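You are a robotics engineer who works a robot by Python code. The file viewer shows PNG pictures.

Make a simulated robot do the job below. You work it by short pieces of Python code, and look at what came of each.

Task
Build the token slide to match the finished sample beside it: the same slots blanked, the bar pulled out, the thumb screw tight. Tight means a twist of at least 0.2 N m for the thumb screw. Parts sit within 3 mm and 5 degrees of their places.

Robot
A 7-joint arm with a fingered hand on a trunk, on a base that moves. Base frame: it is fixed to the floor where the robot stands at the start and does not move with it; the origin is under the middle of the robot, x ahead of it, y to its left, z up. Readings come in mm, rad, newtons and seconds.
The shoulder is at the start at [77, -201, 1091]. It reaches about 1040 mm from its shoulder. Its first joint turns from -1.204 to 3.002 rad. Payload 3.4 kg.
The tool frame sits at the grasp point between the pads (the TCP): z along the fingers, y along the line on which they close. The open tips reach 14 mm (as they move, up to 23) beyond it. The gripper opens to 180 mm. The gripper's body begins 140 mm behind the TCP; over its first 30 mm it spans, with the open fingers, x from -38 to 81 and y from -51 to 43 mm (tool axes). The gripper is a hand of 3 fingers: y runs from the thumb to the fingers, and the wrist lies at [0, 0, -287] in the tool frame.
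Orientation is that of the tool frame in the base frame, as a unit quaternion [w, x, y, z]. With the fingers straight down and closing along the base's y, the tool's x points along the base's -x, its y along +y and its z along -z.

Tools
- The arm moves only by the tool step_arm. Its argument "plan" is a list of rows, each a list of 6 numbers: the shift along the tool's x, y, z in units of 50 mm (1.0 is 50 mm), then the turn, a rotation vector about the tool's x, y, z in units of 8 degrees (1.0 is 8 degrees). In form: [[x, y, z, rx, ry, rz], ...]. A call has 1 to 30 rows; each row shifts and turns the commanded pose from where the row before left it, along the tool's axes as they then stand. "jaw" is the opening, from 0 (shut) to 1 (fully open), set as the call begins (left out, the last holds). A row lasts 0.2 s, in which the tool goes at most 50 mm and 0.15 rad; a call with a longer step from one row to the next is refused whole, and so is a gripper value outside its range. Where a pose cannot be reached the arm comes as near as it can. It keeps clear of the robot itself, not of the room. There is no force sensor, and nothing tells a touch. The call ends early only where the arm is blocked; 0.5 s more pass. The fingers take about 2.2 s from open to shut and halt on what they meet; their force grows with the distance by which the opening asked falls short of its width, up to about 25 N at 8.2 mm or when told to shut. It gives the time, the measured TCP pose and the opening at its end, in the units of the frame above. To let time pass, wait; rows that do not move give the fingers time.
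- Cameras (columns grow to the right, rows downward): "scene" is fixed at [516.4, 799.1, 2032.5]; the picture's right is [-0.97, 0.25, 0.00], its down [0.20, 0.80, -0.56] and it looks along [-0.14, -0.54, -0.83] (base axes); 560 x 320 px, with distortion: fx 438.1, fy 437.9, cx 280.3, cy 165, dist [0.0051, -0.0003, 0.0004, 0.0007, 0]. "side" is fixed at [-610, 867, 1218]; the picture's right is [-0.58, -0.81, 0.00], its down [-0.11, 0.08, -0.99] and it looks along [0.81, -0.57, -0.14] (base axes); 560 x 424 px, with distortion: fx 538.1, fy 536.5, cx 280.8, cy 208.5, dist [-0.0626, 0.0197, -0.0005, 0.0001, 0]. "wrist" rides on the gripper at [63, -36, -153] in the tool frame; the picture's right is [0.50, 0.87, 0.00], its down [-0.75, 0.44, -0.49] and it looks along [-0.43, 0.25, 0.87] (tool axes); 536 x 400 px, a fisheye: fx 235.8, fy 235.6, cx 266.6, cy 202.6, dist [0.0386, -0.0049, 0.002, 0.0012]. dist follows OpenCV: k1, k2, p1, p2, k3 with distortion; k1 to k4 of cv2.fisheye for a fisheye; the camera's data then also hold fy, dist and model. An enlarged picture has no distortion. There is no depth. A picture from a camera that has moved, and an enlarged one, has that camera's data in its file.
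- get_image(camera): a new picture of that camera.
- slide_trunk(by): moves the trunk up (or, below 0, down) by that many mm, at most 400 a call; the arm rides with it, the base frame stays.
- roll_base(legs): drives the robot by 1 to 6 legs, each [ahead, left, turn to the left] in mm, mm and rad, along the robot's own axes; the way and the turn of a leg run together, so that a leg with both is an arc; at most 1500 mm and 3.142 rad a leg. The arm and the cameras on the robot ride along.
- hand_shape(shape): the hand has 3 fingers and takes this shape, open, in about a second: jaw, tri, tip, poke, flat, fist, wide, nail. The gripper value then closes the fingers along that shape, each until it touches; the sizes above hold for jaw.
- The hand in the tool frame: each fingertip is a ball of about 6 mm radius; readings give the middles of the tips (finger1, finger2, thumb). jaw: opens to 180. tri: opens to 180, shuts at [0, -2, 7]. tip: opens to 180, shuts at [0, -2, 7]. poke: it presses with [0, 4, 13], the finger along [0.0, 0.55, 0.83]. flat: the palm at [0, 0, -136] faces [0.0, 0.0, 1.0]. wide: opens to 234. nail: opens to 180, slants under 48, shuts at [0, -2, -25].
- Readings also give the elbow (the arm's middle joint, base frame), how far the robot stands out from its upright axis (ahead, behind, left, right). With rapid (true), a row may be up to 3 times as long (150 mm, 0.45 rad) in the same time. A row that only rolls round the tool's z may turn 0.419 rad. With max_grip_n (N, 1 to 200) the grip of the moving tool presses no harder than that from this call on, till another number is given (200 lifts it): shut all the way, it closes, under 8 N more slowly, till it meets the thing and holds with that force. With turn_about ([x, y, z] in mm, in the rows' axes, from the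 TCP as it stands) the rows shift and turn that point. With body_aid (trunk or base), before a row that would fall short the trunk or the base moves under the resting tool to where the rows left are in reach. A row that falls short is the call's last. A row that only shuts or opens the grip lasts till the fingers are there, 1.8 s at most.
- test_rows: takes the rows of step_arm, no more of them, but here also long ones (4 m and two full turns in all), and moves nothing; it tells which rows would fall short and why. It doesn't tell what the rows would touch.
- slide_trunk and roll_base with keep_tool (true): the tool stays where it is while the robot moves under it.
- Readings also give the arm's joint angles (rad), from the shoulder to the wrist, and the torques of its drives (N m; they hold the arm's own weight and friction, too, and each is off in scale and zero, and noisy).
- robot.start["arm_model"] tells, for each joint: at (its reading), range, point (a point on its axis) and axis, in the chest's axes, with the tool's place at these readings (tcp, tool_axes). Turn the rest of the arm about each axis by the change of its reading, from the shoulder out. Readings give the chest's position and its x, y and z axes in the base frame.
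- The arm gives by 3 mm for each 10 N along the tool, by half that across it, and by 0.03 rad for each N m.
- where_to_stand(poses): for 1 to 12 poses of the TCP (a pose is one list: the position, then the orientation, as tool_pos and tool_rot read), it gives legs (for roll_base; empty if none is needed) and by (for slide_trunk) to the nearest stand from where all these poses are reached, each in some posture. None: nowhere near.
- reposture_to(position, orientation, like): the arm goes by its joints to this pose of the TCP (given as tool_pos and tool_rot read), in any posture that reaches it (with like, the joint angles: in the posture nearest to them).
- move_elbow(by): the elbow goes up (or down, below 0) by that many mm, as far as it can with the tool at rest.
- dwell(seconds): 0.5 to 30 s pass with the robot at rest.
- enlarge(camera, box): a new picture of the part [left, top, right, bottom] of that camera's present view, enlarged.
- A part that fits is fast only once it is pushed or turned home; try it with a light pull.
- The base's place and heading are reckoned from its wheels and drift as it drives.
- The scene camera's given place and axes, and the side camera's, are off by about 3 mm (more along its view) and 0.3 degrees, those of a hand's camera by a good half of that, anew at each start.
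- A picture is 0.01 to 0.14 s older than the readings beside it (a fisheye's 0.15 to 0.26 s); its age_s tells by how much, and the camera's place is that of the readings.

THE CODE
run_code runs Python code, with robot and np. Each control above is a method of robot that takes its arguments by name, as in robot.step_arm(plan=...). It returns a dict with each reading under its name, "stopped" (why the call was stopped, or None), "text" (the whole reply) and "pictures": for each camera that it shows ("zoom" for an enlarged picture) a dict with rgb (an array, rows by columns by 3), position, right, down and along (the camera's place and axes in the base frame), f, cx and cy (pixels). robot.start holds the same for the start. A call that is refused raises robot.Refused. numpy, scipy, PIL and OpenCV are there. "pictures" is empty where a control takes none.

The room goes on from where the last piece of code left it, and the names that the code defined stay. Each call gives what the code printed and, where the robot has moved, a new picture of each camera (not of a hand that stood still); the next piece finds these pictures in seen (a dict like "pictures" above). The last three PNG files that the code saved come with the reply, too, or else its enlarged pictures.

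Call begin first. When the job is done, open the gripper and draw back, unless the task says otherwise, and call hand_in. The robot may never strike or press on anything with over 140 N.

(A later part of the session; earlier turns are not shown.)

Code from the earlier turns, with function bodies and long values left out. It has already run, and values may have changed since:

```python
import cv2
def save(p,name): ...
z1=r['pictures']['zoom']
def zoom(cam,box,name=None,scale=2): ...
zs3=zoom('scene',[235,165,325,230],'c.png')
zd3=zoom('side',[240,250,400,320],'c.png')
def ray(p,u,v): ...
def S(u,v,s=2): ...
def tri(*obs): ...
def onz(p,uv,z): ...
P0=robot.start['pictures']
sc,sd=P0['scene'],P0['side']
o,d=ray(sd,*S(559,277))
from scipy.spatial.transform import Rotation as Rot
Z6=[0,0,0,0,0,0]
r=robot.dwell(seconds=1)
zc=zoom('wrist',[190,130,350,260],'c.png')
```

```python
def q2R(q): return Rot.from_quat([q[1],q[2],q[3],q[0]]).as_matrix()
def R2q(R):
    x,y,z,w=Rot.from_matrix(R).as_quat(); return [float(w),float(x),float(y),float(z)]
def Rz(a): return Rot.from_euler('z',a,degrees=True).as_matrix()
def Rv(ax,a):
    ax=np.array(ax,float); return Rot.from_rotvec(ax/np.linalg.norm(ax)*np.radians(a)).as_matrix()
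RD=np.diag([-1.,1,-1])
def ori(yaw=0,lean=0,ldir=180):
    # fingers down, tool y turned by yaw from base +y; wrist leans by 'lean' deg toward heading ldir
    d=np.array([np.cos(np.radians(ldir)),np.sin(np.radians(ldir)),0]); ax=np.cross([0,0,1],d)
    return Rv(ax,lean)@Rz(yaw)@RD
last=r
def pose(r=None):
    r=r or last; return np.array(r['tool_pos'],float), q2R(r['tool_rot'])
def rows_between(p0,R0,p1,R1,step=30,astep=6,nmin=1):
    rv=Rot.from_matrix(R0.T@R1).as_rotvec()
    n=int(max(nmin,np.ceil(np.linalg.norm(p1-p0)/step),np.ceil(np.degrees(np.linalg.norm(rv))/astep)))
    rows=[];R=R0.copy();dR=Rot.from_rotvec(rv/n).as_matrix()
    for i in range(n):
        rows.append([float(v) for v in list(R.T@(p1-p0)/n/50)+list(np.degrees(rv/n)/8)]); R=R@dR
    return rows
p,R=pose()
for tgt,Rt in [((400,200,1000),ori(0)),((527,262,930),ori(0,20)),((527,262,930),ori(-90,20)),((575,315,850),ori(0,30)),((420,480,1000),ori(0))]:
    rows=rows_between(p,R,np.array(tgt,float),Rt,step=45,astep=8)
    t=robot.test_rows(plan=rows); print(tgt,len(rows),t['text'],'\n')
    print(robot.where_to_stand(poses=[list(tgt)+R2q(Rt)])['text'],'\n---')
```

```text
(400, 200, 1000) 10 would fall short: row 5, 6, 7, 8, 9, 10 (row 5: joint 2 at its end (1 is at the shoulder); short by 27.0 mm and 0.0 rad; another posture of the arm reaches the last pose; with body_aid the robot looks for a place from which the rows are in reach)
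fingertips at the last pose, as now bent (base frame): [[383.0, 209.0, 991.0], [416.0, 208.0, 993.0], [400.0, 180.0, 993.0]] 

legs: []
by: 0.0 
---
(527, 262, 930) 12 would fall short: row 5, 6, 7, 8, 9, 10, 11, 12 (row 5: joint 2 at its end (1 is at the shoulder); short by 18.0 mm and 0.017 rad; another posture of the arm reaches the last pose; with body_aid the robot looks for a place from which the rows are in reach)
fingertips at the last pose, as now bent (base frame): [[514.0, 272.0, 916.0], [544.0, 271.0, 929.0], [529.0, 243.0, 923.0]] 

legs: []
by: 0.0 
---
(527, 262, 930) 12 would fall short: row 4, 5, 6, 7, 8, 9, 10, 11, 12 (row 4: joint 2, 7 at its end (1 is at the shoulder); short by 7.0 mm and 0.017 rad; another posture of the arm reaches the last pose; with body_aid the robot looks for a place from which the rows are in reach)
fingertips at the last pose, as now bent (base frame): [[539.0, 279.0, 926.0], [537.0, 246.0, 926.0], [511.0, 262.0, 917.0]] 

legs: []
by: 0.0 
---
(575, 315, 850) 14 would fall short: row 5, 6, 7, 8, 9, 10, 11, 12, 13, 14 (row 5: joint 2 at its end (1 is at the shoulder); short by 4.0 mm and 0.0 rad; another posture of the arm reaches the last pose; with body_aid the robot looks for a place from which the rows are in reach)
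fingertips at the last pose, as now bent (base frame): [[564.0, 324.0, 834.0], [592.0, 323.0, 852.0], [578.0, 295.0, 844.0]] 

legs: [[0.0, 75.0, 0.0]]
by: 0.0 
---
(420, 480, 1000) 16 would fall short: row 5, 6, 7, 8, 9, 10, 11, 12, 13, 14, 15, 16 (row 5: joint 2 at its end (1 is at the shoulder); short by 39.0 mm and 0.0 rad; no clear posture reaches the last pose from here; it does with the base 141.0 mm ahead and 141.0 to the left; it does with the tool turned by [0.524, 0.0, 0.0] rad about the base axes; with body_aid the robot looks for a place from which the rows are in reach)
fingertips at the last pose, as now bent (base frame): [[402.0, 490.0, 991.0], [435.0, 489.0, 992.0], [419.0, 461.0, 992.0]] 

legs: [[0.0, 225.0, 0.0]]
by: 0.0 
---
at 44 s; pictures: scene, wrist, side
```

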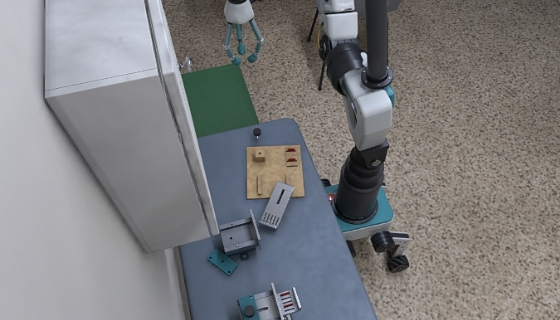

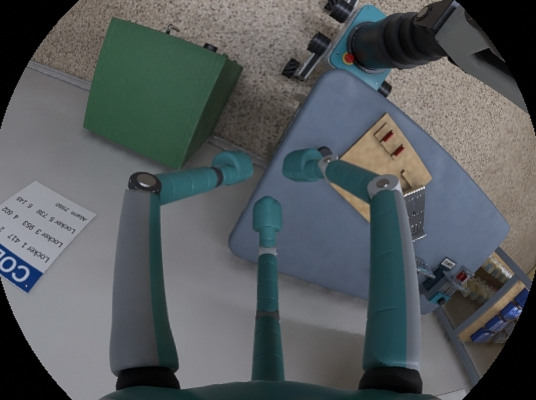

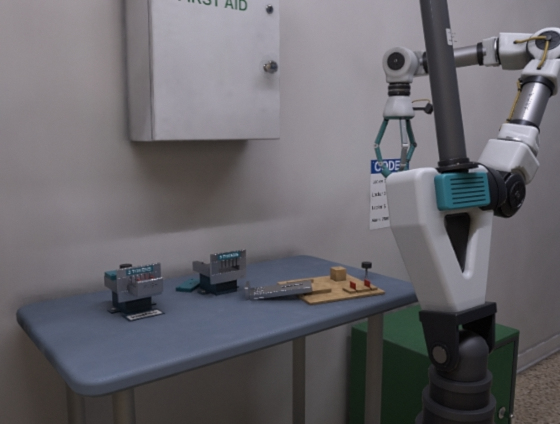

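```python
AM=robot.start['arm_model']
AX=np.array(AM['axis'],float); AX/=np.linalg.norm(AX,axis=1)[:,None]; PT=np.array(AM['point'],float); Q0=np.array(AM['at']); RNG=np.array(AM['range'])
TA=np.array(AM['tool_axes'],float).T
u,s,vt=np.linalg.svd(TA); TA=u@vt
def rod(a,t):
    K=np.array([[0,-a[2],a[1]],[a[2],0,-a[0]],[-a[1],a[0],0]]); return np.eye(3)+np.sin(t)*K+(1-np.cos(t))*K@K
def chest(r=None):
    r=r or last; C=np.array(r['chest axes'],float).T; u,s,vt=np.linalg.svd(C); return np.array(r['chest position'],float),u@vt
def fk(q,ch):
    t,R=ch[0].copy(),ch[1].copy(); pts=[];axs=[]
    for i in range(7):
        pts.append(R@PT[i]+t); axs.append(R@AX[i])
        Ri=rod(AX[i],q[i]-Q0[i]); t=t+R@(PT[i]-Ri@PT[i]); R=R@Ri
    return R@np.array(AM['tcp'])+t,R@TA,np.array(pts),np.array(axs)
def ik(p,Rt,ch,q,it=150,center=0.3):
    q=np.array(q,float); mid=RNG.mean(1); half=(RNG[:,1]-RNG[:,0])/2
    for k in range(it):
        pp,RR,pts,axs=fk(q,ch)
        e=np.r_[(p-pp)/300,Rot.from_matrix(Rt@RR.T).as_rotvec()]
        J=np.vstack([np.cross(axs,pp-pts).T/300,axs.T])
        Jp=J.T@np.linalg.inv(J@J.T+1e-4*np.eye(6))
        g=-center*((q-mid)/half)**5 if k<it-10 else np.zeros(7)
        dq=Jp@e+(np.eye(7)-Jp@J)@g
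        m=np.abs(dq).max()
        if m>0.3:dq*=0.3/m
        q=np.clip(q+dq,RNG[:,0],RNG[:,1])
    pp,RR,pts,axs=fk(q,ch)
    return q,np.linalg.norm(p-pp)+300*np.linalg.norm(Rot.from_matrix(Rt@RR.T).as_rotvec()),pts
ch=chest(); pp,RR,pts,axs=fk(last['joint angles'],ch); print(pp,RR,pts)
tests={'screw pick':((368,-101,885),ori(0)),'blank':((283,26,875),ori(0)),'bar':((375,180,865),ori(60)),'ins':((430,260,905),ori(0)),'hole':((527,262,930),ori(0,20)),'holeL':((527,262,930),Rz(50)@ori(0,20)),'holeR':((527,262,930),Rz(-50)@ori(0,20)),'plate':((570,315,850),ori(0,25))}
for dy,dz in [(0,0),(250,0),(250,200),(350,200),(350,330)]:
    print('stand',dy,dz)
    for n,(t,Rt) in tests.items():
        c=(ch[0]+[0,dy,dz],ch[1])
        q,e,pts=ik(np.array(t,float),Rt,c,[1.0,1.2,0,1.5,0,1,0])
        print('  %-10s'%n,q.round(2),round(e,1),'elbow',pts[3].round(),'margin',np.minimum(q-RNG[:,0],RNG[:,1]-q)[:6].min().round(2))
```

```text
[ 380.722 -215.737 1115.803] [[-1.    -0.    -0.   ]
 [-0.     1.    -0.001]
 [ 0.    -0.001 -1.   ]] [[  77.012 -126.188 1090.377]
 [  76.971 -201.089 1090.369]
 [  69.588 -267.857 1184.245]
 [  82.608 -416.274 1410.964]
 [ 194.061 -380.656 1426.85 ]
 [ 380.72  -215.319 1403.022]
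 [ 380.785 -215.416 1347.951]]
stand 0 0
  screw pick [-0.43  2.53  0.74  2.28 -1.04  1.02  2.76] 0.0 elbow [ 287. -405. 1343.] margin 0.04
  blank      [-0.43  2.57  0.98  2.34 -0.95  0.83  3.  ] 163.2 elbow [ 289. -388. 1353.] margin 0.0
  bar        [-0.98  2.57  1.36  1.88 -1.24  1.27  2.26] 354.7 elbow [ 393. -384. 1215.] margin 0.0
  ins        [-0.8   2.57  1.21  1.69 -1.02  1.15  3.  ] 447.0 elbow [ 368. -385. 1265.] margin 0.0
  hole       [-0.84  2.57  1.32  1.69 -1.43  1.29  3.  ] 423.6 elbow [ 372. -385. 1259.] margin 0.0
  holeL      [-0.96  2.57  1.39  1.67 -1.39  1.12  2.28] 402.3 elbow [ 389. -384. 1224.] margin 0.0
  holeR      [-0.99  2.57  1.51  1.87  1.81 -1.65  1.34] 599.4 elbow [ 393. -384. 1217.] margin 0.0
  plate      [-1.15  2.57  1.53  1.66 -1.82  1.57  3.  ] 532.8 elbow [ 409. -384. 1166.] margin 0.0
stand 250 0
  screw pick [ 0.29  1.59  0.13  2.19 -1.42  1.75  2.21] 0.0 elbow [ 108. -336. 1106.] margin 0.26
  blank      [ 0.1   2.21  0.16  2.51 -1.15  1.07  2.53] 33.8 elbow [ 131. -256. 1321.] margin 0.0
  bar        [-0.69  2.53  0.99  2.22 -1.19  1.15  1.89] 0.0 elbow [ 344. -150. 1286.] margin 0.03
  ins        [-0.77  2.57  1.14  1.95 -1.09  1.25  2.89] 86.6 elbow [ 362. -136. 1274.] margin 0.0
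  hole       [-0.8   2.57  1.26  1.92 -1.44  1.3   3.  ] 90.7 elbow [ 366. -135. 1268.] margin 0.0
  holeL      [-0.71  2.56  1.05  1.93 -1.19  0.96  1.87] 0.0 elbow [ 350. -140. 1287.] margin 0.01
  holeR      [-1.15 -0.4   2.57  2.51  0.01  1.06  2.22] 995.3 elbow [-281.  183. 1035.] margin 0.0
  plate      [-1.15  2.57  1.49  1.86 -1.84  1.48  3.  ] 168.8 elbow [ 409. -134. 1164.] margin 0.0
stand 250 200
  screw pick [-0.37  1.87  0.05  2.16 -1.65  0.99  2.28] 0.0 elbow [ 165. -319. 1369.] margin 0.36
  blank      [-0.96  2.08  0.6   2.48 -1.94  1.05  2.99] 0.0 elbow [ 273. -279. 1348.] margin 0.03
  bar        [-1.15  2.57  0.94  2.14 -1.72  1.03  2.13] 43.1 elbow [ 409. -139. 1348.] margin 0.0
  ins        [-1.15  2.57  1.13  1.95 -1.57  1.16  3.  ] 120.1 elbow [ 410. -136. 1353.] margin 0.0
  hole       [-1.15  2.57  1.29  1.97 -1.93  1.32  3.  ] 153.9 elbow [ 410. -135. 1358.] margin 0.0
  holeL      [-1.11  2.57  1.03  1.93 -1.69  0.81  2.12] 24.4 elbow [ 407. -138. 1363.] margin 0.0
  holeR      [ 0.47 -0.4  -0.56  1.76 -0.74 -2.01 -0.46] 101.5 elbow [199. 215. 964.] margin 0.0
  plate      [-1.15  2.57  1.29  1.87 -2.14  1.35  3.  ] 342.4 elbow [ 410. -135. 1358.] margin 0.0
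stand 350 200
  screw pick [-0.53  1.28  0.58  2.   -1.84  1.51  1.83] 0.0 elbow [  34. -224. 1202.] margin 0.5
  blank      [-0.55  1.26  0.43  2.4  -1.97  1.52  2.24] 0.0 elbow [  27. -221. 1193.] margin 0.11
  bar        [-0.97  2.42  0.64  2.21 -1.72  0.87  1.93] 0.0 elbow [ 365.  -90. 1385.] margin 0.14
  ins        [-1.02  2.57  0.86  2.05 -1.52  0.98  2.93] 5.3 elbow [ 399.  -40. 1387.] margin 0.0
  hole       [-1.15  2.48  1.15  2.07 -1.95  1.19  3.  ] 41.4 elbow [ 393.  -64. 1350.] margin 0.0
  holeL      [-0.9   2.44  0.71  2.   -1.55  0.61  1.88] 0.0 elbow [ 362.  -83. 1410.] margin 0.12
  holeR      [ 0.44 -0.4  -0.37  1.93 -0.8  -2.01 -0.72] 73.7 elbow [192. 310. 959.] margin 0.0
  plate      [-1.15  2.57  1.15  1.93 -2.16  1.19  3.  ] 219.3 elbow [ 410.  -36. 1354.] margin 0.0
stand 350 330
  screw pick [ 0.19  1.49 -0.61  1.81 -1.83  1.    1.91] 0.0 elbow [ 103. -233. 1372.] margin 0.7
  blank      [-0.19  1.3  -0.28  2.18 -2.2   1.21  2.29] 0.0 elbow [  64. -219. 1304.] margin 0.33
  bar        [ 1.1   0.95 -1.54  2.02 -2.16  1.29  1.68] 0.0 elbow [ 276. -144. 1266.] margin 0.49
  ins        [-1.15  2.57  0.77  1.9  -1.74  0.83  3.  ] 125.4 elbow [ 409.  -42. 1473.] margin 0.0
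  hole       [-1.15  2.57  1.01  1.97 -2.18  1.08  3.  ] 224.7 elbow [ 410.  -38. 1480.] margin 0.0
  holeL      [-1.15  2.57  0.66  1.85 -1.85  0.45  2.11] 9.5 elbow [ 408.  -44. 1471.] margin 0.0
  holeR      [-1.15  2.57  0.79  2.14  1.03 -1.23  1.26] 217.9 elbow [ 409.  -42. 1474.] margin 0.0
  plate      [ 0.85  0.51 -1.14  1.73 -2.73  1.37  2.65] 0.0 elbow [ 302.  -12. 1151.] margin 0.14
at 44 s; pictures: none, as the robot has not moved
```

```python
import time
RN0=RNG.copy()
def fam(t,Rt,c,seeds):
    out=[]
    for s in seeds:
        q,e,pts=ik(np.array(t,float),Rt,c,s,it=50)
        if e<1: out.append((np.minimum(q-RN0[:,0],RN0[:,1]-q)[:6].min(),q,pts[3]))
    out.sort(key=lambda a:-a[0]); return out
RNG=RN0.copy(); RNG[6]=[-30,30]
seeds=[[1.3,0.8,-1.4,1.7,-2,1.3,2],[1.5,0.5,-1.0,1.5,1,-1.3,0],[2.0,1.0,-2.0,1.5,-1.5,1.3,2],[0.3,1.5,-0.3,2,-1.5,1.2,2]]
t0=time.time()
for dx,dy,dz in [(0,0,0),(0,0,200),(0,200,0),(0,200,200),(0,300,330),(0,400,0),(0,400,200),(0,400,330)]:
    print('stand',dx,dy,dz)
    for n,(t,Rt) in tests.items():
        o=fam(t,Rt,(ch[0]+[dx,dy,dz],ch[1]),seeds)
        print('  %-10s'%n,*([o[0][1].round(2),'elbow',o[0][2].round(),'margin',o[0][0].round(2)] if o else ['none']))
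print(time.time()-t0)
```

```text
stand 0 0 0
  screw pick [ 2.07  0.81 -1.66  2.25 -1.32  1.54  3.  ] elbow [ 353. -458. 1174.] margin 0.26
  blank      [ 2.1   0.33 -1.64  2.27 -1.29  1.41  3.47] elbow [ 431. -295. 1212.] margin 0.25
  bar        [ 2.05  0.02 -1.59  2.09  1.81 -1.42 -0.58] elbow [ 447. -178. 1198.] margin 0.43
  ins        [ 2.07 -0.16 -1.55  1.69  1.87 -1.51  0.28] elbow [ 434. -108. 1206.] margin 0.24
  hole       [ 2.14 -0.17 -1.64  1.69  1.59 -1.49  0.29] elbow [ 425. -105. 1228.] margin 0.23
  holeL      [ 2.    0.03 -1.54  1.83  1.53 -1.34 -0.61] elbow [ 451. -181. 1183.] margin 0.43
  holeR      [ 2.16 -0.39 -1.67  1.29  1.8  -1.72  0.94] elbow [ 394.  -24. 1221.] margin 0.01
  plate      [ 1.92 -0.32 -1.72  1.48  1.31 -1.49  0.26] elbow [ 429.  -52. 1141.] margin 0.09
stand 0 0 200
  screw pick [ 1.6   0.79 -1.75  2.22 -1.84  1.41  3.03] elbow [ 365. -452. 1237.] margin 0.29
  blank      [ 1.66  0.28 -1.88  2.21 -1.85  1.37  3.55] elbow [ 452. -278. 1242.] margin 0.3
  bar        [ 1.58  0.01 -1.82  2.03  1.29 -1.43 -0.56] elbow [ 454. -175. 1211.] margin 0.41
  ins        [ 1.65 -0.17 -1.74  1.7   1.44 -1.44  0.32] elbow [ 448. -105. 1241.] margin 0.23
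  hole       [ 1.68 -0.18 -1.8   1.69  1.13 -1.49  0.36] elbow [ 448. -102. 1253.] margin 0.22
  holeL      [ 1.55  0.03 -1.67  1.82  1.05 -1.32 -0.6 ] elbow [ 453. -181. 1204.] margin 0.43
  holeR      [ 1.71 -0.4  -1.8   1.31  1.39 -1.65  1.03] elbow [ 418.  -23. 1264.] margin 0.0
  plate      [ 1.34 -0.33 -1.74  1.29  0.75 -1.5   0.15] elbow [ 397.  -47. 1139.] margin 0.07
stand 0 200 0
  screw pick [ 1.88  1.45 -1.44  2.25 -1.41  1.75  2.39] elbow [ 155. -379. 1103.] margin 0.26
  blank      none
  bar        [ 2.04  0.55 -1.69  2.14 -1.35  1.47  2.09] elbow [ 410. -174. 1183.] margin 0.37
  ins        [ 2.12  0.33 -1.7   1.84 -1.25  1.47  3.04] elbow [ 429.  -96. 1216.] margin 0.53
  hole       [ 2.18  0.32 -1.7   1.82 -1.53  1.46  3.06] elbow [ 421.  -93. 1239.] margin 0.55
  holeL      [ 2.    0.52 -1.54  1.85 -1.49  1.34  2.05] elbow [ 416. -166. 1173.] margin 0.66
  holeR      [ 2.26  0.14 -1.75  1.95  1.82 -1.6   1.03] elbow [ 419.  -22. 1269.] margin 0.4
  plate      [ 2.03  0.17 -1.75  1.7  -1.76  1.39  3.14] elbow [ 449.  -34. 1187.] margin 0.57
stand 0 200 200
  screw pick [ 1.32  1.42 -1.45  2.22 -1.82  1.35  2.39] elbow [ 158. -377. 1256.] margin 0.29
  blank      [ 1.41  1.09 -1.67  2.48 -2.    1.46  3.  ] elbow [ 270. -327. 1216.] margin 0.03
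  bar        [ 1.61  0.52 -1.8   2.08 -1.84  1.37  2.13] elbow [ 421. -165. 1230.] margin 0.43
  ins        [ 1.72  0.31 -1.78  1.83 -1.67  1.36  3.11] elbow [ 453.  -88. 1268.] margin 0.64
  hole       [ 1.82  0.28 -1.82  1.85 -1.93  1.34  3.21] elbow [ 455.  -78. 1306.] margin 0.66
  holeL      [ 1.65  0.52 -1.64  1.88 -1.88  1.17  2.1 ] elbow [ 424. -165. 1248.] margin 0.64
  holeR      [ 1.87  0.07 -1.89  1.58 -1.71  1.51  3.96] elbow [ 462.    2. 1322.] margin 0.47
  plate      [ 1.66  0.12 -1.85  1.61 -2.15  1.29  3.22] elbow [ 460.  -18. 1242.] margin 0.52
stand 0 300 330
  screw pick [ 0.97  1.46 -1.42  1.9  -1.89  1.    2.1 ] elbow [ 132. -280. 1371.] margin 0.61
  blank      [ 0.88  1.33 -1.46  2.23 -2.23  1.14  2.61] elbow [ 159. -267. 1327.] margin 0.28
  bar        [ 1.23  0.8  -1.7   2.   -2.14  1.28  1.83] elbow [ 326. -155. 1269.] margin 0.52
  ins        [ 1.41  0.56 -1.76  1.85 -1.97  1.3   2.94] elbow [ 397.  -80. 1298.] margin 0.67
  hole       [ 1.51  0.54 -1.81  1.89 -2.26  1.27  3.09] elbow [ 410.  -72. 1327.] margin 0.6
  holeL      [ 1.32  0.75 -1.58  1.84 -2.07  1.03  1.87] elbow [ 351. -140. 1290.] margin 0.67
  holeR      [ 1.62  0.3  -1.93  1.66 -2.02  1.43  3.93] elbow [ 448.   15. 1354.] margin 0.58
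  plate      [ 0.88  0.4  -1.5   1.8   0.28 -1.42 -0.11] elbow [ 311.  -21. 1138.] margin 0.58
stand 0 400 0
  screw pick [ 0.78  2.   -0.69  1.92 -1.25  1.4   1.64] elbow [  19. -160. 1222.] margin 0.57
  blank      [ 1.16  1.98 -0.88  2.37 -1.32  1.5   2.03] elbow [ -19. -164. 1180.] margin 0.14
  bar        [ 1.91  1.21 -1.55  2.29 -1.42  1.66  1.61] elbow [ 242. -149. 1116.] margin 0.22
  ins        [ 2.1   0.9  -1.69  2.09 -1.32  1.6   2.75] elbow [ 328.  -82. 1174.] margin 0.41
  hole       [ 2.12  0.89 -1.62  2.08 -1.59  1.53  2.76] elbow [ 328.  -80. 1181.] margin 0.44
  holeL      [ 1.86  1.04 -1.39  1.99 -1.45  1.45  1.66] elbow [ 296. -118. 1118.] margin 0.52
  holeR      [ 2.26  0.64 -1.84  1.91 -1.49  1.65  3.65] elbow [ 369.   -5. 1239.] margin 0.35
  plate      [ 1.97  0.73 -1.69  2.03 -1.85  1.41  2.91] elbow [ 380.  -33. 1150.] margin 0.48
stand 0 400 200
  screw pick [ 0.91  1.76 -1.17  1.88 -1.57  1.11  1.73] elbow [  59. -185. 1330.] margin 0.63
  blank      [ 0.17  1.92 -0.65  2.31 -1.77  0.85  2.27] elbow [ 105. -170. 1402.] margin 0.2
  bar        [ 1.4   1.17 -1.58  2.23 -1.89  1.39  1.61] elbow [ 244. -144. 1227.] margin 0.29
  ins        [ 1.63  0.89 -1.69  2.09 -1.75  1.42  2.79] elbow [ 341.  -81. 1252.] margin 0.43
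  hole       [ 1.68  0.89 -1.67  2.12 -2.04  1.35  2.87] elbow [ 344.  -79. 1265.] margin 0.4
  holeL      [ 1.49  1.06 -1.48  2.01 -1.78  1.15  1.65] elbow [ 286. -121. 1235.] margin 0.51
  holeR      [ 1.86  0.61 -1.88  1.94 -1.87  1.51  3.8 ] elbow [ 409.    3. 1312.] margin 0.49
  plate      [ 1.56  0.68 -1.74  1.95 -2.27  1.26  2.99] elbow [ 388.  -20. 1222.] margin 0.56
stand 0 400 330
  screw pick [ 0.92  1.56 -1.41  1.71 -1.69  0.89  1.76] elbow [ 104. -186. 1397.] margin 0.81
  blank      [ 0.81  1.55 -1.42  2.11 -2.07  0.92  2.3 ] elbow [ 105. -185. 1389.] margin 0.41
  bar        [ 1.11  1.07 -1.57  2.02 -2.12  1.21  1.58] elbow [ 247. -123. 1292.] margin 0.49
  ins        [ 1.34  0.84 -1.67  1.93 -2.    1.29  2.74] elbow [ 332.  -66. 1302.] margin 0.58
  hole       [ 1.4   0.84 -1.67  1.98 -2.3   1.23  2.88] elbow [ 339.  -65. 1316.] margin 0.53
  holeL      [ 1.24  0.99 -1.49  1.86 -1.97  0.97  1.62] elbow [ 284. -105. 1302.] margin 0.65
  holeR      [ 1.58  0.57 -1.89  1.8  -2.12  1.42  3.82] elbow [ 410.   17. 1350.] margin 0.58
  plate      [ 0.81  0.63 -1.41  1.92  0.28 -1.33 -0.2 ] elbow [ 272.   -1. 1153.] margin 0.59
7.7869837284088135
at 44 s; pictures: none, as the robot has not moved
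```

```python
w0=P0['wrist']
print('wheel FR',onz(w0,S(583,135),45),onz(w0,S(572,150),45),'wheel mid',onz(w0,S(638,85),60))
print('leg foot',onz(w0,S(600,192),0))
print('rear-left wheel',onz(sc,S(797,525),45), 'front-left',onz(sc,S(700,495),45))
for u in (750,598,245,150):
    o,d=ray(sd,*S(u,820)); print(u,[(o+d*(X-o[0])/d[0]).round() for X in (280,320,360,560,600)])
print(onz(sd,S(175,770),842),onz(sd,S(45,620),842),onz(sd,S(610,512),842))
zc=zoom('wrist',[260,10,380,130],'c.png')
```

```text
wheel FR [ 204.2 -185.9   45. ] [ 250.7 -189.4   45. ] wheel mid [  25.3 -140.1   60. ]
leg foot [304.  -68.2   0. ]
rear-left wheel [-218.4  179.1   45. ] front-left [-20.3  50.5  45. ]
750 [array([280., -57., 526.]), array([320., -99., 495.]), array([ 360., -140.,  464.]), array([ 560., -348.,  308.]), array([ 600., -389.,  277.])]
598 [array([280., 185., 604.]), array([320., 154., 576.]), array([360., 123., 548.]), array([560., -30., 410.]), array([600., -61., 383.])]
245 [array([280., 582., 728.]), array([320., 570., 706.]), array([360., 557., 684.]), array([560., 493., 574.]), array([600., 480., 552.])]
150 [array([280., 664., 753.]), array([320., 655., 732.]), array([360., 646., 711.]), array([560., 600., 606.]), array([600., 591., 585.])]
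[175.7 667.1 842. ] [610.2 683.7 842. ] [ 670.9 -134.7  842. ]
at 44 s; pictures: c.png
```

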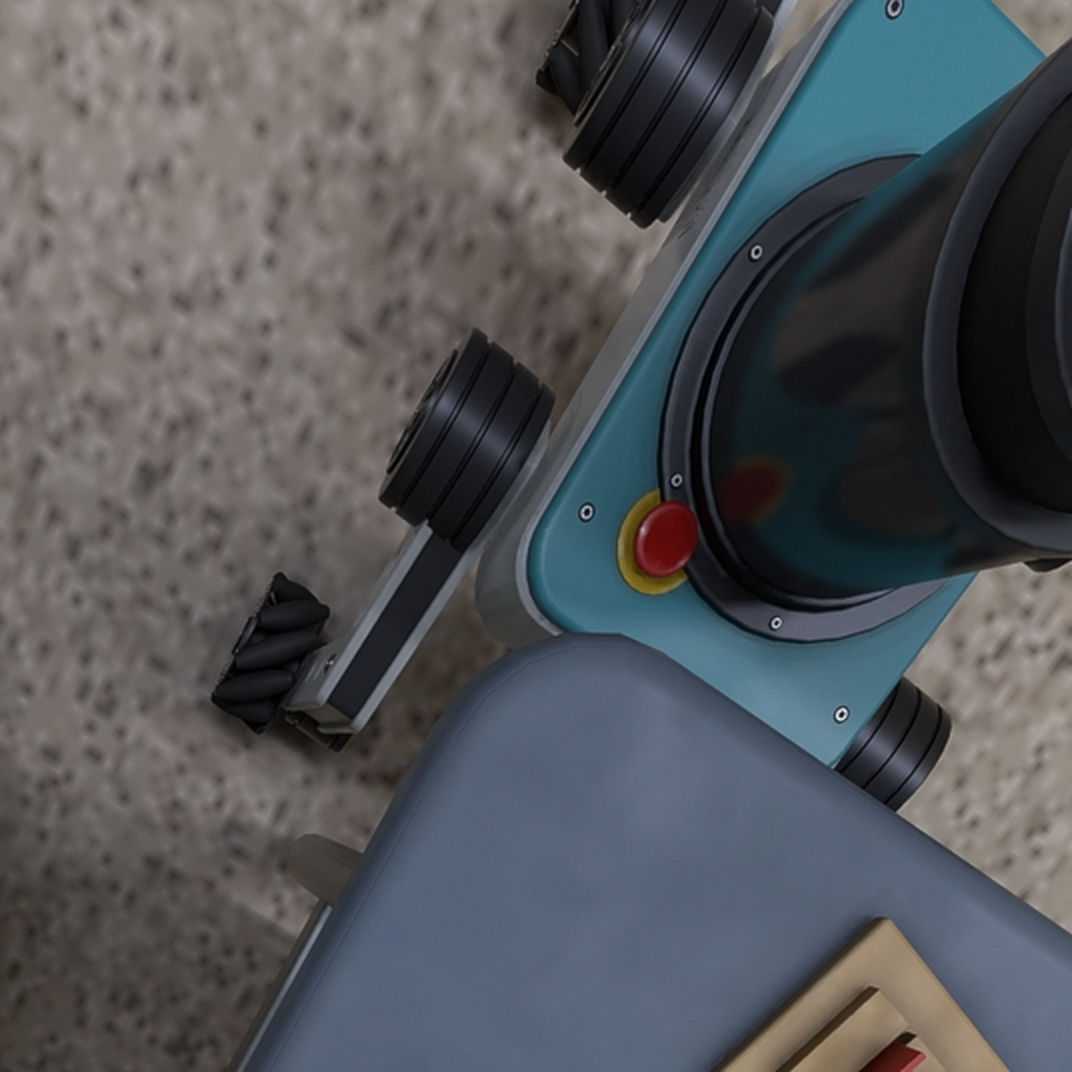

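```python
r=robot.roll_base(legs=[[-50,0,0]]); print(r['text'],'\n')
r=robot.slide_trunk(by=220); print(r['text'],'\n')
r=robot.move_elbow(by=-280); print(r['text']); last=r
```

```text
t: 45.5
tool_pos: [333.1, -219.5, 1114.3]
tool_rot: [-0.001, 0.0, 1.0, 0.001]
gripper_width: 24.8
shape: jaw
fingertips: [[17.3, 8.7, 7.7], [-16.1, 9.6, 6.6], [0.9, -18.5, 5.9]]
joint angles: [0.271, 2.525, 0.286, 1.972, -0.564, 1.473, 2.026]
joint torques: [6.08, 7.78, 4.85, -6.26, 0.89, -0.07, -0.01]
elbow: [33.8, -415.7, 1412.0]
trunk travel left (down, up): [-200.0, 342.0]
robot x, y, heading: [-50.7, 0.9, 0.002]
stands out: [459.0, 276.0, 240.0, 505.0]
chest position: [11.3, -4.8, 1093.9]
chest axes: [[0.9812, 0.0012, -0.193], [-0.0004, 1.0, 0.0043], [0.193, -0.0042, 0.9812]] 

t: 48.7
tool_pos: [333.2, -221.2, 1332.4]
tool_rot: [0.001, 0.0, 1.0, 0.001]
gripper_width: 24.8
shape: jaw
fingertips: [[17.3, 8.7, 7.7], [-16.1, 9.6, 6.6], [0.9, -18.5, 5.9]]
joint angles: [-0.054, 2.567, 0.314, 1.845, -0.572, 1.445, 1.981]
joint torques: [9.11, 6.93, 4.78, -6.68, 0.87, 0.12, -0.08]
elbow: [22.0, -403.7, 1641.8]
trunk travel left (down, up): [-420.0, 122.0]
robot x, y, heading: [-50.8, 0.9, 0.002]
stands out: [456.0, 276.0, 240.0, 490.0]
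chest position: [-45.0, -4.2, 1312.7]
chest axes: [[0.9999, 0.0005, -0.0114], [-0.0004, 1.0, 0.0042], [0.0114, -0.0042, 0.9999]] 

t: 51.2
tool_pos: [334.0, -219.3, 1334.1]
tool_rot: [0.0, 0.001, 1.0, 0.002]
gripper_width: 24.8
shape: jaw
fingertips: [[17.3, 8.7, 7.7], [-16.1, 9.6, 6.6], [0.9, -18.5, 5.9]]
joint angles: [-0.932, 2.199, 1.597, 1.775, -1.07, 1.998, 2.52]
joint torques: [13.68, 6.41, 7.64, -3.41, 0.7, 0.11, -0.08]
elbow: [175.9, -491.5, 1462.6]
out of reach, approached as far as the arm can: row 1
trunk travel left (down, up): [-420.0, 122.0]
robot x, y, heading: [-50.7, 0.9, 0.002]
stands out: [493.0, 276.0, 240.0, 574.0]
chest position: [-44.2, -5.7, 1312.2]
chest axes: [[0.9999, 0.0005, -0.0121], [-0.0004, 1.0, 0.0047], [0.0121, -0.0047, 0.9999]]
at 51 s; pictures: scene, wrist, side
```

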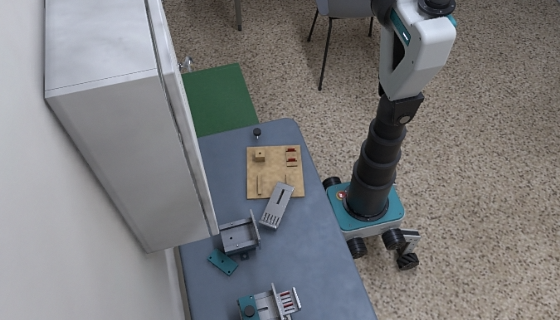

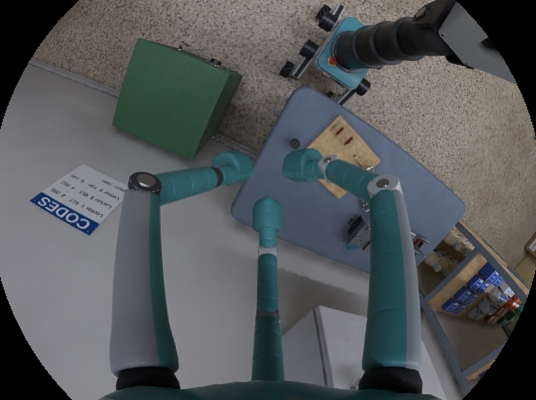

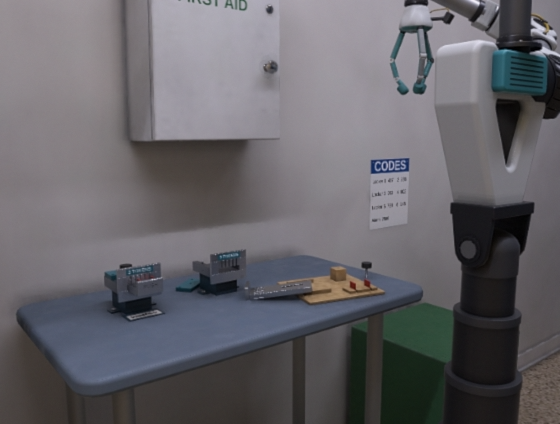

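```python
ch=chest()
for dx,dy,dz in [(0,200,0),(0,300,0),(0,400,0),(50,300,0)]:
    print('stand',dx,dy,dz)
    for n,(t,Rt) in tests.items():
        o=fam(t,Rt,(ch[0]+[dx,dy,dz],ch[1]),seeds)
        print('  %-10s'%n,*([o[0][1].round(2),'elbow',o[0][2].round(),'margin',o[0][0].round(2)] if o else ['none']))
o=fam((340,-220,1120),ori(30),ch,seeds)
for a in o: print(a)
```

```text
stand 0 200 0
  screw pick [ 1.24  1.21 -1.54  1.9  -1.78  1.34  2.28] elbow [ 129. -351. 1258.] margin 0.61
  blank      [ 1.27  1.01 -1.65  2.18 -1.91  1.38  2.78] elbow [ 192. -311. 1238.] margin 0.34
  bar        [ 1.39  0.51 -1.76  1.77 -1.79  1.34  1.83] elbow [ 317. -161. 1241.] margin 0.67
  ins        [ 1.49  0.28 -1.75  1.5  -1.65  1.36  2.81] elbow [ 349.  -79. 1270.] margin 0.65
  hole       [ 1.54  0.27 -1.75  1.52 -1.95  1.29  2.91] elbow [ 351.  -75. 1290.] margin 0.67
  holeL      [ 1.39  0.45 -1.58  1.52 -1.81  1.13  1.8 ] elbow [ 327. -140. 1245.] margin 0.85
  holeR      [ 1.54  0.09 -1.86  1.62  1.29 -1.55  0.88] elbow [ 358.   -4. 1289.] margin 0.46
  plate      [ 1.12  0.14 -1.62  1.55  0.67 -1.41 -0.06] elbow [ 317.  -26. 1138.] margin 0.55
stand 0 300 0
  screw pick [ 1.17  1.37 -1.46  1.78 -1.72  1.3   2.  ] elbow [  72. -273. 1272.] margin 0.71
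  blank      [ 1.14  1.3  -1.51  2.16 -1.88  1.33  2.46] elbow [  96. -264. 1255.] margin 0.36
  bar        [ 1.35  0.77 -1.7   1.87 -1.82  1.35  1.66] elbow [ 262. -147. 1239.] margin 0.64
  ins        [ 1.47  0.53 -1.73  1.66 -1.69  1.36  2.71] elbow [ 318.  -70. 1269.] margin 0.64
  hole       [ 1.53  0.52 -1.74  1.68 -1.97  1.26  2.82] elbow [ 321.  -67. 1289.] margin 0.75
  holeL      [ 1.38  0.68 -1.57  1.62 -1.76  1.11  1.65] elbow [ 286. -119. 1247.] margin 0.9
  holeR      [ 1.61  0.29 -1.87  1.44 -1.82  1.45  3.64] elbow [ 351.   19. 1315.] margin 0.56
  plate      [ 1.41  0.34 -1.79  1.45 -2.14  1.13  2.88] elbow [ 340.    1. 1243.] margin 0.72
stand 0 400 0
  screw pick [ 1.11  1.47 -1.42  1.6  -1.63  1.26  1.71] elbow [  39. -181. 1284.] margin 0.75
  blank      [ 1.03  1.51 -1.42  2.05 -1.79  1.23  2.14] elbow [  23. -184. 1287.] margin 0.47
  bar        [ 1.27  1.02 -1.61  1.89 -1.82  1.34  1.43] elbow [ 191. -113. 1241.] margin 0.62
  ins        [ 1.44  0.78 -1.69  1.74 -1.71  1.38  2.55] elbow [ 266.  -49. 1266.] margin 0.63
  hole       [ 1.47  0.77 -1.66  1.77 -1.99  1.24  2.65] elbow [ 268.  -48. 1276.] margin 0.75
  holeL      [ 1.32  0.89 -1.51  1.64 -1.7   1.1   1.44] elbow [ 232.  -81. 1246.] margin 0.87
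  holeR      [ 1.6   0.53 -1.84  1.58 -1.88  1.44  3.55] elbow [ 320.   30. 1311.] margin 0.57
  plate      [ 1.37  0.58 -1.72  1.58 -2.18  1.11  2.76] elbow [ 303.   13. 1235.] margin 0.69
stand 50 300 0
  screw pick [ 1.09  1.48 -1.43  1.92 -1.74  1.26  2.03] elbow [  82. -283. 1285.] margin 0.59
  blank      [ 1.06  1.38 -1.48  2.29 -1.94  1.32  2.53] elbow [ 115. -273. 1261.] margin 0.22
  bar        [ 1.32  0.81 -1.71  2.02 -1.87  1.36  1.77] elbow [ 300. -159. 1235.] margin 0.49
  ins        [ 1.47  0.57 -1.75  1.82 -1.72  1.37  2.85] elbow [ 362.  -82. 1269.] margin 0.64
  hole       [ 1.54  0.55 -1.76  1.84 -2.01  1.3   2.95] elbow [ 366.  -77. 1293.] margin 0.67
  holeL      [ 1.37  0.74 -1.57  1.79 -1.83  1.12  1.78] elbow [ 322. -137. 1248.] margin 0.72
  holeR      [ 1.64  0.31 -1.9   1.61 -1.82  1.47  3.78] elbow [ 398.    9. 1324.] margin 0.54
  plate      [ 1.42  0.37 -1.82  1.62 -2.2   1.19  3.02] elbow [ 387.  -11. 1246.] margin 0.67
(np.float64(0.3627467500046979), array([ 1.913,  1.098, -1.704,  2.063, -1.361,  1.644,  2.009]), array([ 166.473, -530.243, 1374.327]))
(np.float64(0.3579254468112938), array([ 1.903,  1.099, -1.692,  2.063, -1.364,  1.649,  2.011]), array([ 166.894, -530.299, 1372.701]))
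(np.float64(0.35088745122239673), array([ 1.888,  1.099, -1.674,  2.063, -1.367,  1.656,  2.012]), array([ 167.51 , -530.363, 1370.327]))
(np.float64(0.07894374402322546), array([ 1.914,  1.132, -1.604,  2.434,  1.868, -1.638, -0.784]), array([ 155.162, -536.73 , 1373.941]))
at 51 s; pictures: none, as the robot has not moved
```

```python
try:
    r=robot.reposture_to(position=[320,-220,1130],orientation=R2q(ori(30)),like=[1.9,1.1,-1.7,2.06,-1.36,1.64,2.0]); print(r['text'],'\n'); last=r
except robot.Refused as e: print('refused',e)
```

```text
t: 57.8
tool_pos: [319.4, -220.6, 1131.1]
tool_rot: [0.0, -0.258, 0.966, 0.003]
gripper_width: 24.8
shape: jaw
fingertips: [[17.3, 8.7, 7.7], [-16.1, 9.6, 6.6], [0.9, -18.5, 5.9]]
joint angles: [1.511, 1.103, -1.274, 2.138, -1.466, 1.787, 2.091]
joint torques: [13.63, 0.84, 8.13, -0.44, 0.81, -0.02, 0.01]
elbow: [171.9, -531.6, 1339.2]
trunk travel left (down, up): [-420.0, 122.0]
robot x, y, heading: [-50.8, 0.9, 0.002]
stands out: [479.0, 276.0, 240.0, 614.0]
chest position: [-45.9, -6.2, 1342.8]
chest axes: [[1.0, 0.0005, -0.0069], [-0.0004, 1.0, 0.0049], [0.0069, -0.0049, 1.0]]
at 58 s; pictures: scene, wrist, side
```

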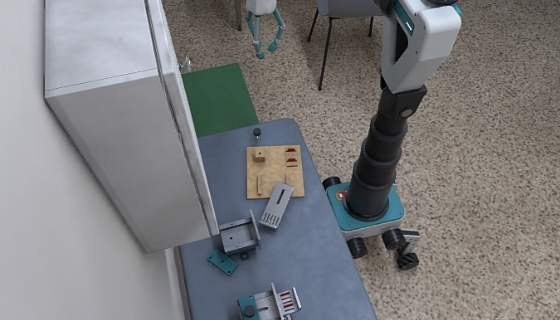

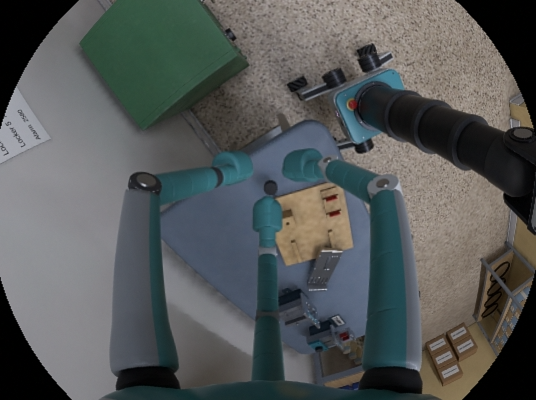

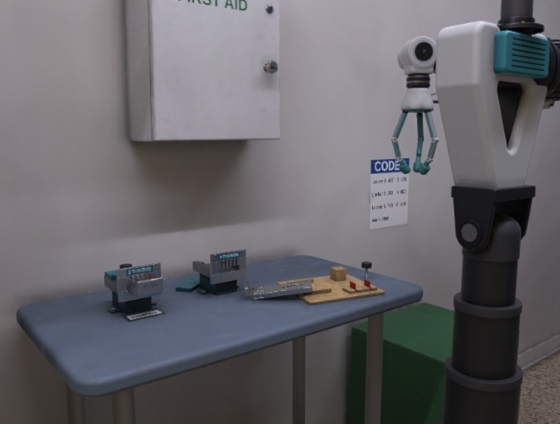

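```python
r=robot.roll_base(legs=[[0,300,0]]); print(r['text'],'\n'); last=r
r=robot.step_arm(plan=[Z6],jaw=0.6); last=r
print(r['text'])
```

```text
t: 60.9
tool_pos: [321.8, 69.7, 1129.1]
tool_rot: [0.0, -0.259, 0.966, 0.004]
gripper_width: 24.8
shape: jaw
fingertips: [[17.3, 8.7, 7.7], [-16.1, 9.6, 6.6], [0.9, -18.5, 5.9]]
joint angles: [1.506, 1.122, -1.272, 2.136, -1.468, 1.785, 2.072]
joint torques: [13.95, 0.39, 7.89, -0.53, 0.9, -0.01, -0.12]
elbow: [171.4, -237.6, 1339.0]
trunk travel left (down, up): [-449.0, 93.0]
robot x, y, heading: [-45.5, 297.7, 0.003]
stands out: [478.0, 281.0, 262.0, 620.0]
chest position: [-43.6, 287.8, 1343.8]
chest axes: [[1.0, 0.0023, -0.0064], [-0.0023, 1.0, 0.007], [0.0064, -0.007, 1.0]] 

t: 62.8
tool_pos: [322.1, 66.1, 1127.5]
tool_rot: [0.001, -0.259, 0.966, 0.005]
gripper_width: 108.0
shape: jaw
fingertips: [[51.8, 30.0, 8.2], [-50.4, 30.4, 7.6], [0.4, -59.6, 7.4]]
joint angles: [1.51, 1.105, -1.274, 2.138, -1.47, 1.791, 2.089]
joint torques: [14.21, 0.74, 7.98, -0.15, 0.97, -0.02, -0.12]
elbow: [176.6, -234.2, 1340.7]
joints allow a turn about the tool's z of: [0.873, -5.061]
trunk travel left (down, up): [-449.0, 93.0]
robot x, y, heading: [-49.8, 296.0, 0.002]
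stands out: [480.0, 282.0, 263.0, 625.0]
chest position: [-44.2, 278.0, 1343.0]
chest axes: [[1.0, 0.0022, -0.007], [-0.0021, 0.9999, 0.0128], [0.0071, -0.0128, 0.9999]]
at 63 s; pictures: scene, wrist, side
```

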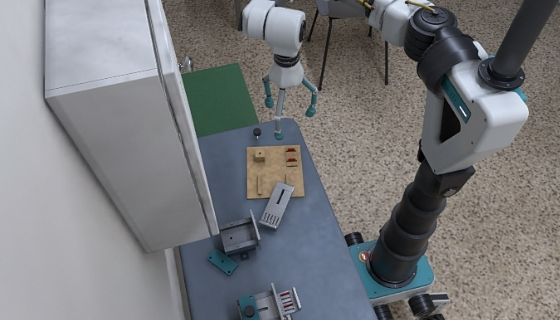

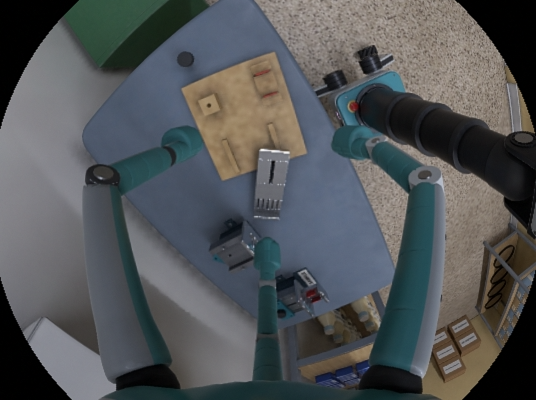

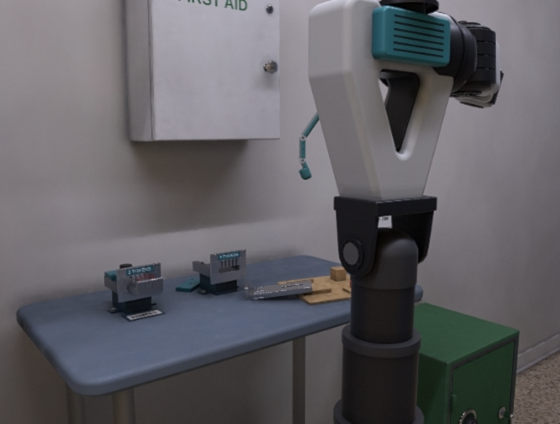

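```python
def brief(r=None):
    r=r or last
    print('t',r['t'],'p',r['tool_pos'],'q',r['tool_rot'],'w',r['gripper_width'],'chest',r['chest position'],'base',r['robot x, y, heading'],'stop',r['stopped'])
for i in range(6):
    last=robot.dwell(seconds=0.7); brief()
```

```text
t 63.5 p [322.6, 69.6, 1128.6] q [0.0, -0.258, 0.966, 0.003] w 108.0 chest [-43.8, 287.3, 1342.7] base [-47.4, 296.4, -0.002] stop None
t 64.2 p [322.4, 79.4, 1129.8] q [0.0, -0.261, 0.965, 0.0] w 108.0 chest [-45.0, 296.5, 1342.7] base [-44.5, 298.5, 0.002] stop None
t 64.8 p [323.2, 82.1, 1129.6] q [0.0, -0.261, 0.965, -0.001] w 108.0 chest [-42.6, 294.8, 1342.7] base [-44.5, 299.0, 0.002] stop None
t 65.5 p [322.8, 76.4, 1129.8] q [0.0, -0.26, 0.966, 0.001] w 108.0 chest [-43.2, 289.1, 1343.4] base [-46.8, 295.6, 0.006] stop None
t 66.2 p [323.6, 74.8, 1129.5] q [0.0, -0.26, 0.965, 0.001] w 108.0 chest [-43.4, 289.5, 1343.4] base [-46.8, 295.3, 0.006] stop None
t 67.0 p [324.0, 75.7, 1129.0] q [0.0, -0.26, 0.965, 0.001] w 108.0 chest [-44.0, 292.3, 1344.0] base [-46.8, 295.7, 0.006] stop None
at 67 s; pictures: scene, wrist, side
```

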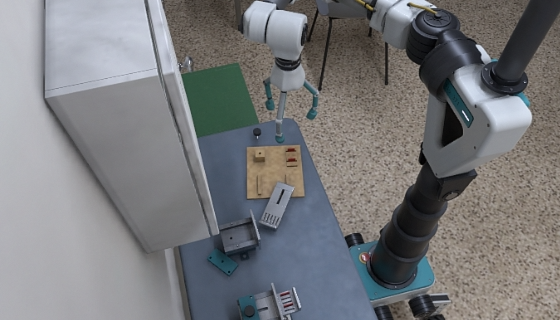

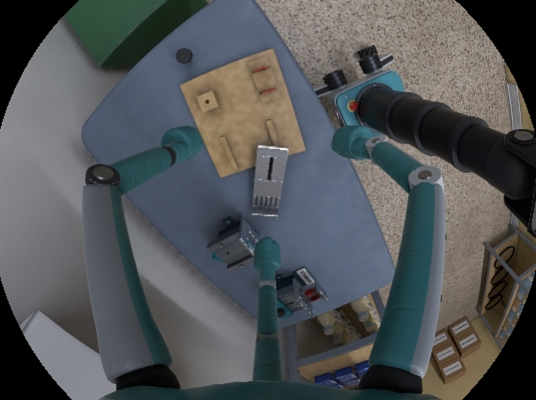

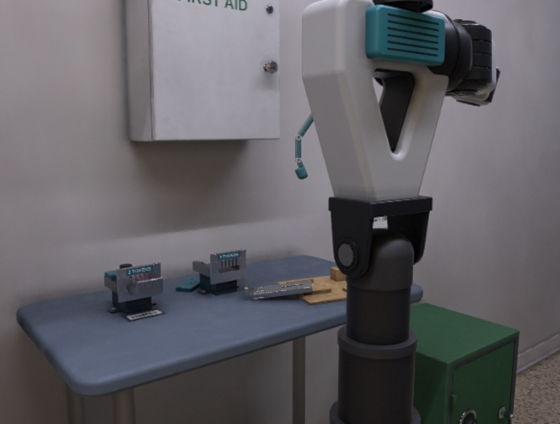

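```python
for i in range(8):
    last=robot.dwell(seconds=1.0); brief()
```

```text
t 68.0 p [324.0, 75.6, 1128.9] q [0.0, -0.26, 0.965, 0.001] w 108.0 chest [-44.0, 292.5, 1344.0] base [-46.8, 295.6, 0.006] stop None
t 69.0 p [324.0, 75.5, 1128.9] q [0.0, -0.26, 0.965, 0.001] w 108.0 chest [-44.0, 292.4, 1344.0] base [-46.8, 295.6, 0.006] stop None
t 70.0 p [324.0, 75.6, 1128.9] q [0.0, -0.26, 0.965, 0.001] w 108.0 chest [-44.0, 292.4, 1344.0] base [-46.8, 295.6, 0.006] stop None
t 71.0 p [324.0, 75.6, 1128.9] q [0.0, -0.26, 0.965, 0.001] w 108.0 chest [-44.0, 292.4, 1344.0] base [-46.8, 295.6, 0.006] stop None
t 72.0 p [324.0, 75.6, 1128.9] q [0.0, -0.26, 0.965, 0.001] w 108.0 chest [-44.0, 292.4, 1344.0] base [-46.8, 295.6, 0.006] stop None
t 73.0 p [324.0, 75.6, 1128.9] q [0.0, -0.26, 0.965, 0.001] w 108.0 chest [-44.0, 292.4, 1344.0] base [-46.8, 295.6, 0.006] stop None
t 74.0 p [324.0, 75.6, 1128.9] q [0.0, -0.26, 0.965, 0.001] w 108.0 chest [-44.0, 292.4, 1344.0] base [-46.8, 295.6, 0.006] stop None
t 75.0 p [324.0, 75.6, 1128.9] q [0.0, -0.26, 0.965, 0.001] w 108.0 chest [-44.0, 292.4, 1344.0] base [-46.8, 295.6, 0.006] stop None
at 75 s; pictures: scene, wrist, side
```

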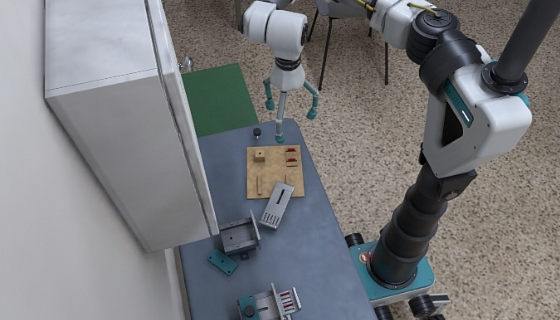

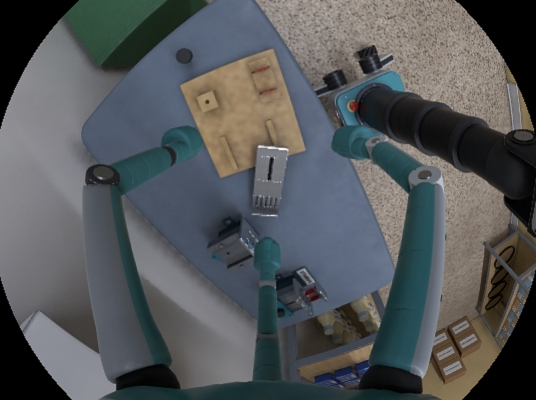

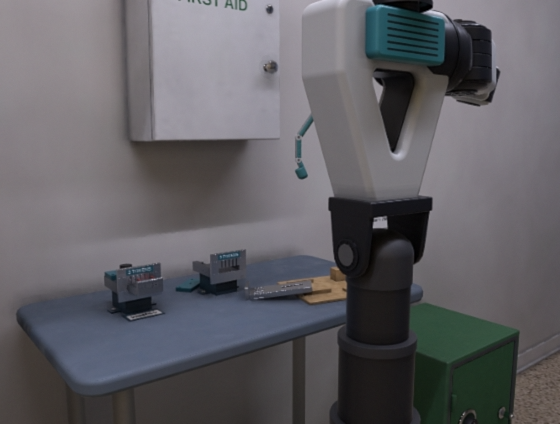

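```python
RNG=RN0.copy()
CAB_LO=np.array([540,35,1200.]); CAB_HI=np.array([700,400,1700.])
def cab_dist(P):
    return np.linalg.norm(np.maximum(0,np.maximum(CAB_LO-P,P-CAB_HI)))
def clearance(p,R):
    out=[]
    for loc,rad in [((0,0,-287),65),((0,0,-230),38),((0,0,-165),58),((70,-40,-165),30),((0,0,-60),70)]:
        P=p+R@np.array(loc,float); out.append(min(cab_dist(P),688-P[0])-rad)
    return min(out)
def step(rows,**kw):
    global last
    for i in range(0,len(rows),30):
        last=robot.step_arm(plan=rows[i:i+30],**kw)
        if last['stopped'] or 'out of reach' in last['text'] or 'short' in last['text']:
            print('!!',last['stopped'],[l for l in last['text'].split('\n') if 'reach' in l or 'short' in l or 'block' in l]); return False
    return True
def smooth_rows(p0,R0,p1,R1,v=20,w=5,nmin=2):
    rv=Rot.from_matrix(R0.T@R1).as_rotvec()
    n=int(max(nmin,np.ceil(1.5*np.linalg.norm(p1-p0)/v),np.ceil(1.5*np.degrees(np.linalg.norm(rv))/w)))
    s=np.linspace(0,1,n+1); s=3*s**2-2*s**3
    rows=[];R=R0.copy();cl=1e9
    for i in range(n):
        ds=s[i+1]-s[i]
        rows.append([float(x) for x in list(R.T@(p1-p0)*ds/50)+list(np.degrees(rv*ds)/8)]); R=R@Rot.from_rotvec(rv*ds).as_matrix()
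        cl=min(cl,clearance(p0+(p1-p0)*s[i+1],R))
    return rows,cl
def wait(s=1.0):
    global last
    last=robot.dwell(seconds=s); return last
def err(p1,R1):
    p,R=pose(); return (p-p1).round(1),np.degrees(Rot.from_matrix(R@R1.T).as_rotvec()).round(2)
def go(p1,R1=None,v=20,w=5,settle=1.0,mincl=5,quiet=False,**kw):
    p0,R0=pose(); p1=np.array(p1,float); R1=R0 if R1 is None else R1
    rows,cl=smooth_rows(p0,R0,p1,R1,v,w)
    assert cl>mincl,('cabinet clearance',cl)
    ok=step(rows,**kw)
    if settle: wait(settle)
    if not quiet: print('go',p1.round(1),'err',*err(p1,R1),'cl',round(cl),'q',np.round(last['joint angles'],2),'elb',np.round(last['elbow']),'w',last['gripper_width'])
    return ok
def proj(p,X):
    X=np.atleast_2d(np.array(X,float)); d=X-np.array(p['position']); c=np.c_[d@np.array(p['right']),d@np.array(p['down']),d@np.array(p['along'])]
    f=p['f'];K=np.array([[f,0,p['cx']],[0,p.get('fy',f),p['cy']],[0,0,1.]])
    if 'dist' in p:
        if 'fish' in str(p.get('model')): return cv2.fisheye.projectPoints(c[None],np.zeros(3),np.zeros(3),K,np.array(p['dist'],float))[0][0]
        return cv2.projectPoints(c,np.zeros(3),np.zeros(3),K,np.array(p['dist'],float))[0][:,0]
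    return np.c_[f*c[:,0]/c[:,2]+p['cx'],f*c[:,1]/c[:,2]+p['cy']]
PICS={}
def look(key,X,size=120,cam='wrist',name=None,scale=2):
    g=robot.get_image(camera=cam); p=g['pictures'][cam]
    u,v=proj(p,X)[0]; H,W=p['rgb'].shape[:2]
    dist=np.linalg.norm(np.array(X)-p['position']); h=max(size/dist*p['f']/2,W/12)
    hv=h if cam=='wrist' else h*H/W
    u=np.clip(u,h,W-h); v=np.clip(v,hv,H-hv)
    z=zoom(cam,[int(u-h),int(v-hv),int(u+h),int(v+hv)],name or key+'.png',scale)
    z['tool']=pose(); z['cam']=cam; PICS[key]=z; return z
go([370,170,1010],ori(30))
for i in range(3): wait(0.7); brief()
```

```text
go [ 370.  170. 1010.] err [0.7 0.4 1.3] [0.11 0.03 0.16] cl 105 q [ 1.34  0.82 -1.4   1.99 -1.72  1.64  2.2 ] elb [ 252. -161. 1285.] w 108.0
t 79.4 p [370.7, 170.3, 1011.3] q [0.0, -0.26, 0.965, 0.001] w 108.0 chest [-41.8, 292.2, 1342.2] base [-46.8, 295.6, 0.006] stop None
t 80.1 p [370.7, 170.3, 1011.3] q [0.0, -0.26, 0.965, 0.001] w 108.0 chest [-41.8, 292.2, 1342.2] base [-46.8, 295.6, 0.006] stop None
t 80.8 p [370.7, 170.3, 1011.3] q [0.0, -0.26, 0.965, 0.001] w 108.0 chest [-41.8, 292.2, 1342.2] base [-46.8, 295.6, 0.006] stop None
at 81 s; pictures: scene, wrist, side
```

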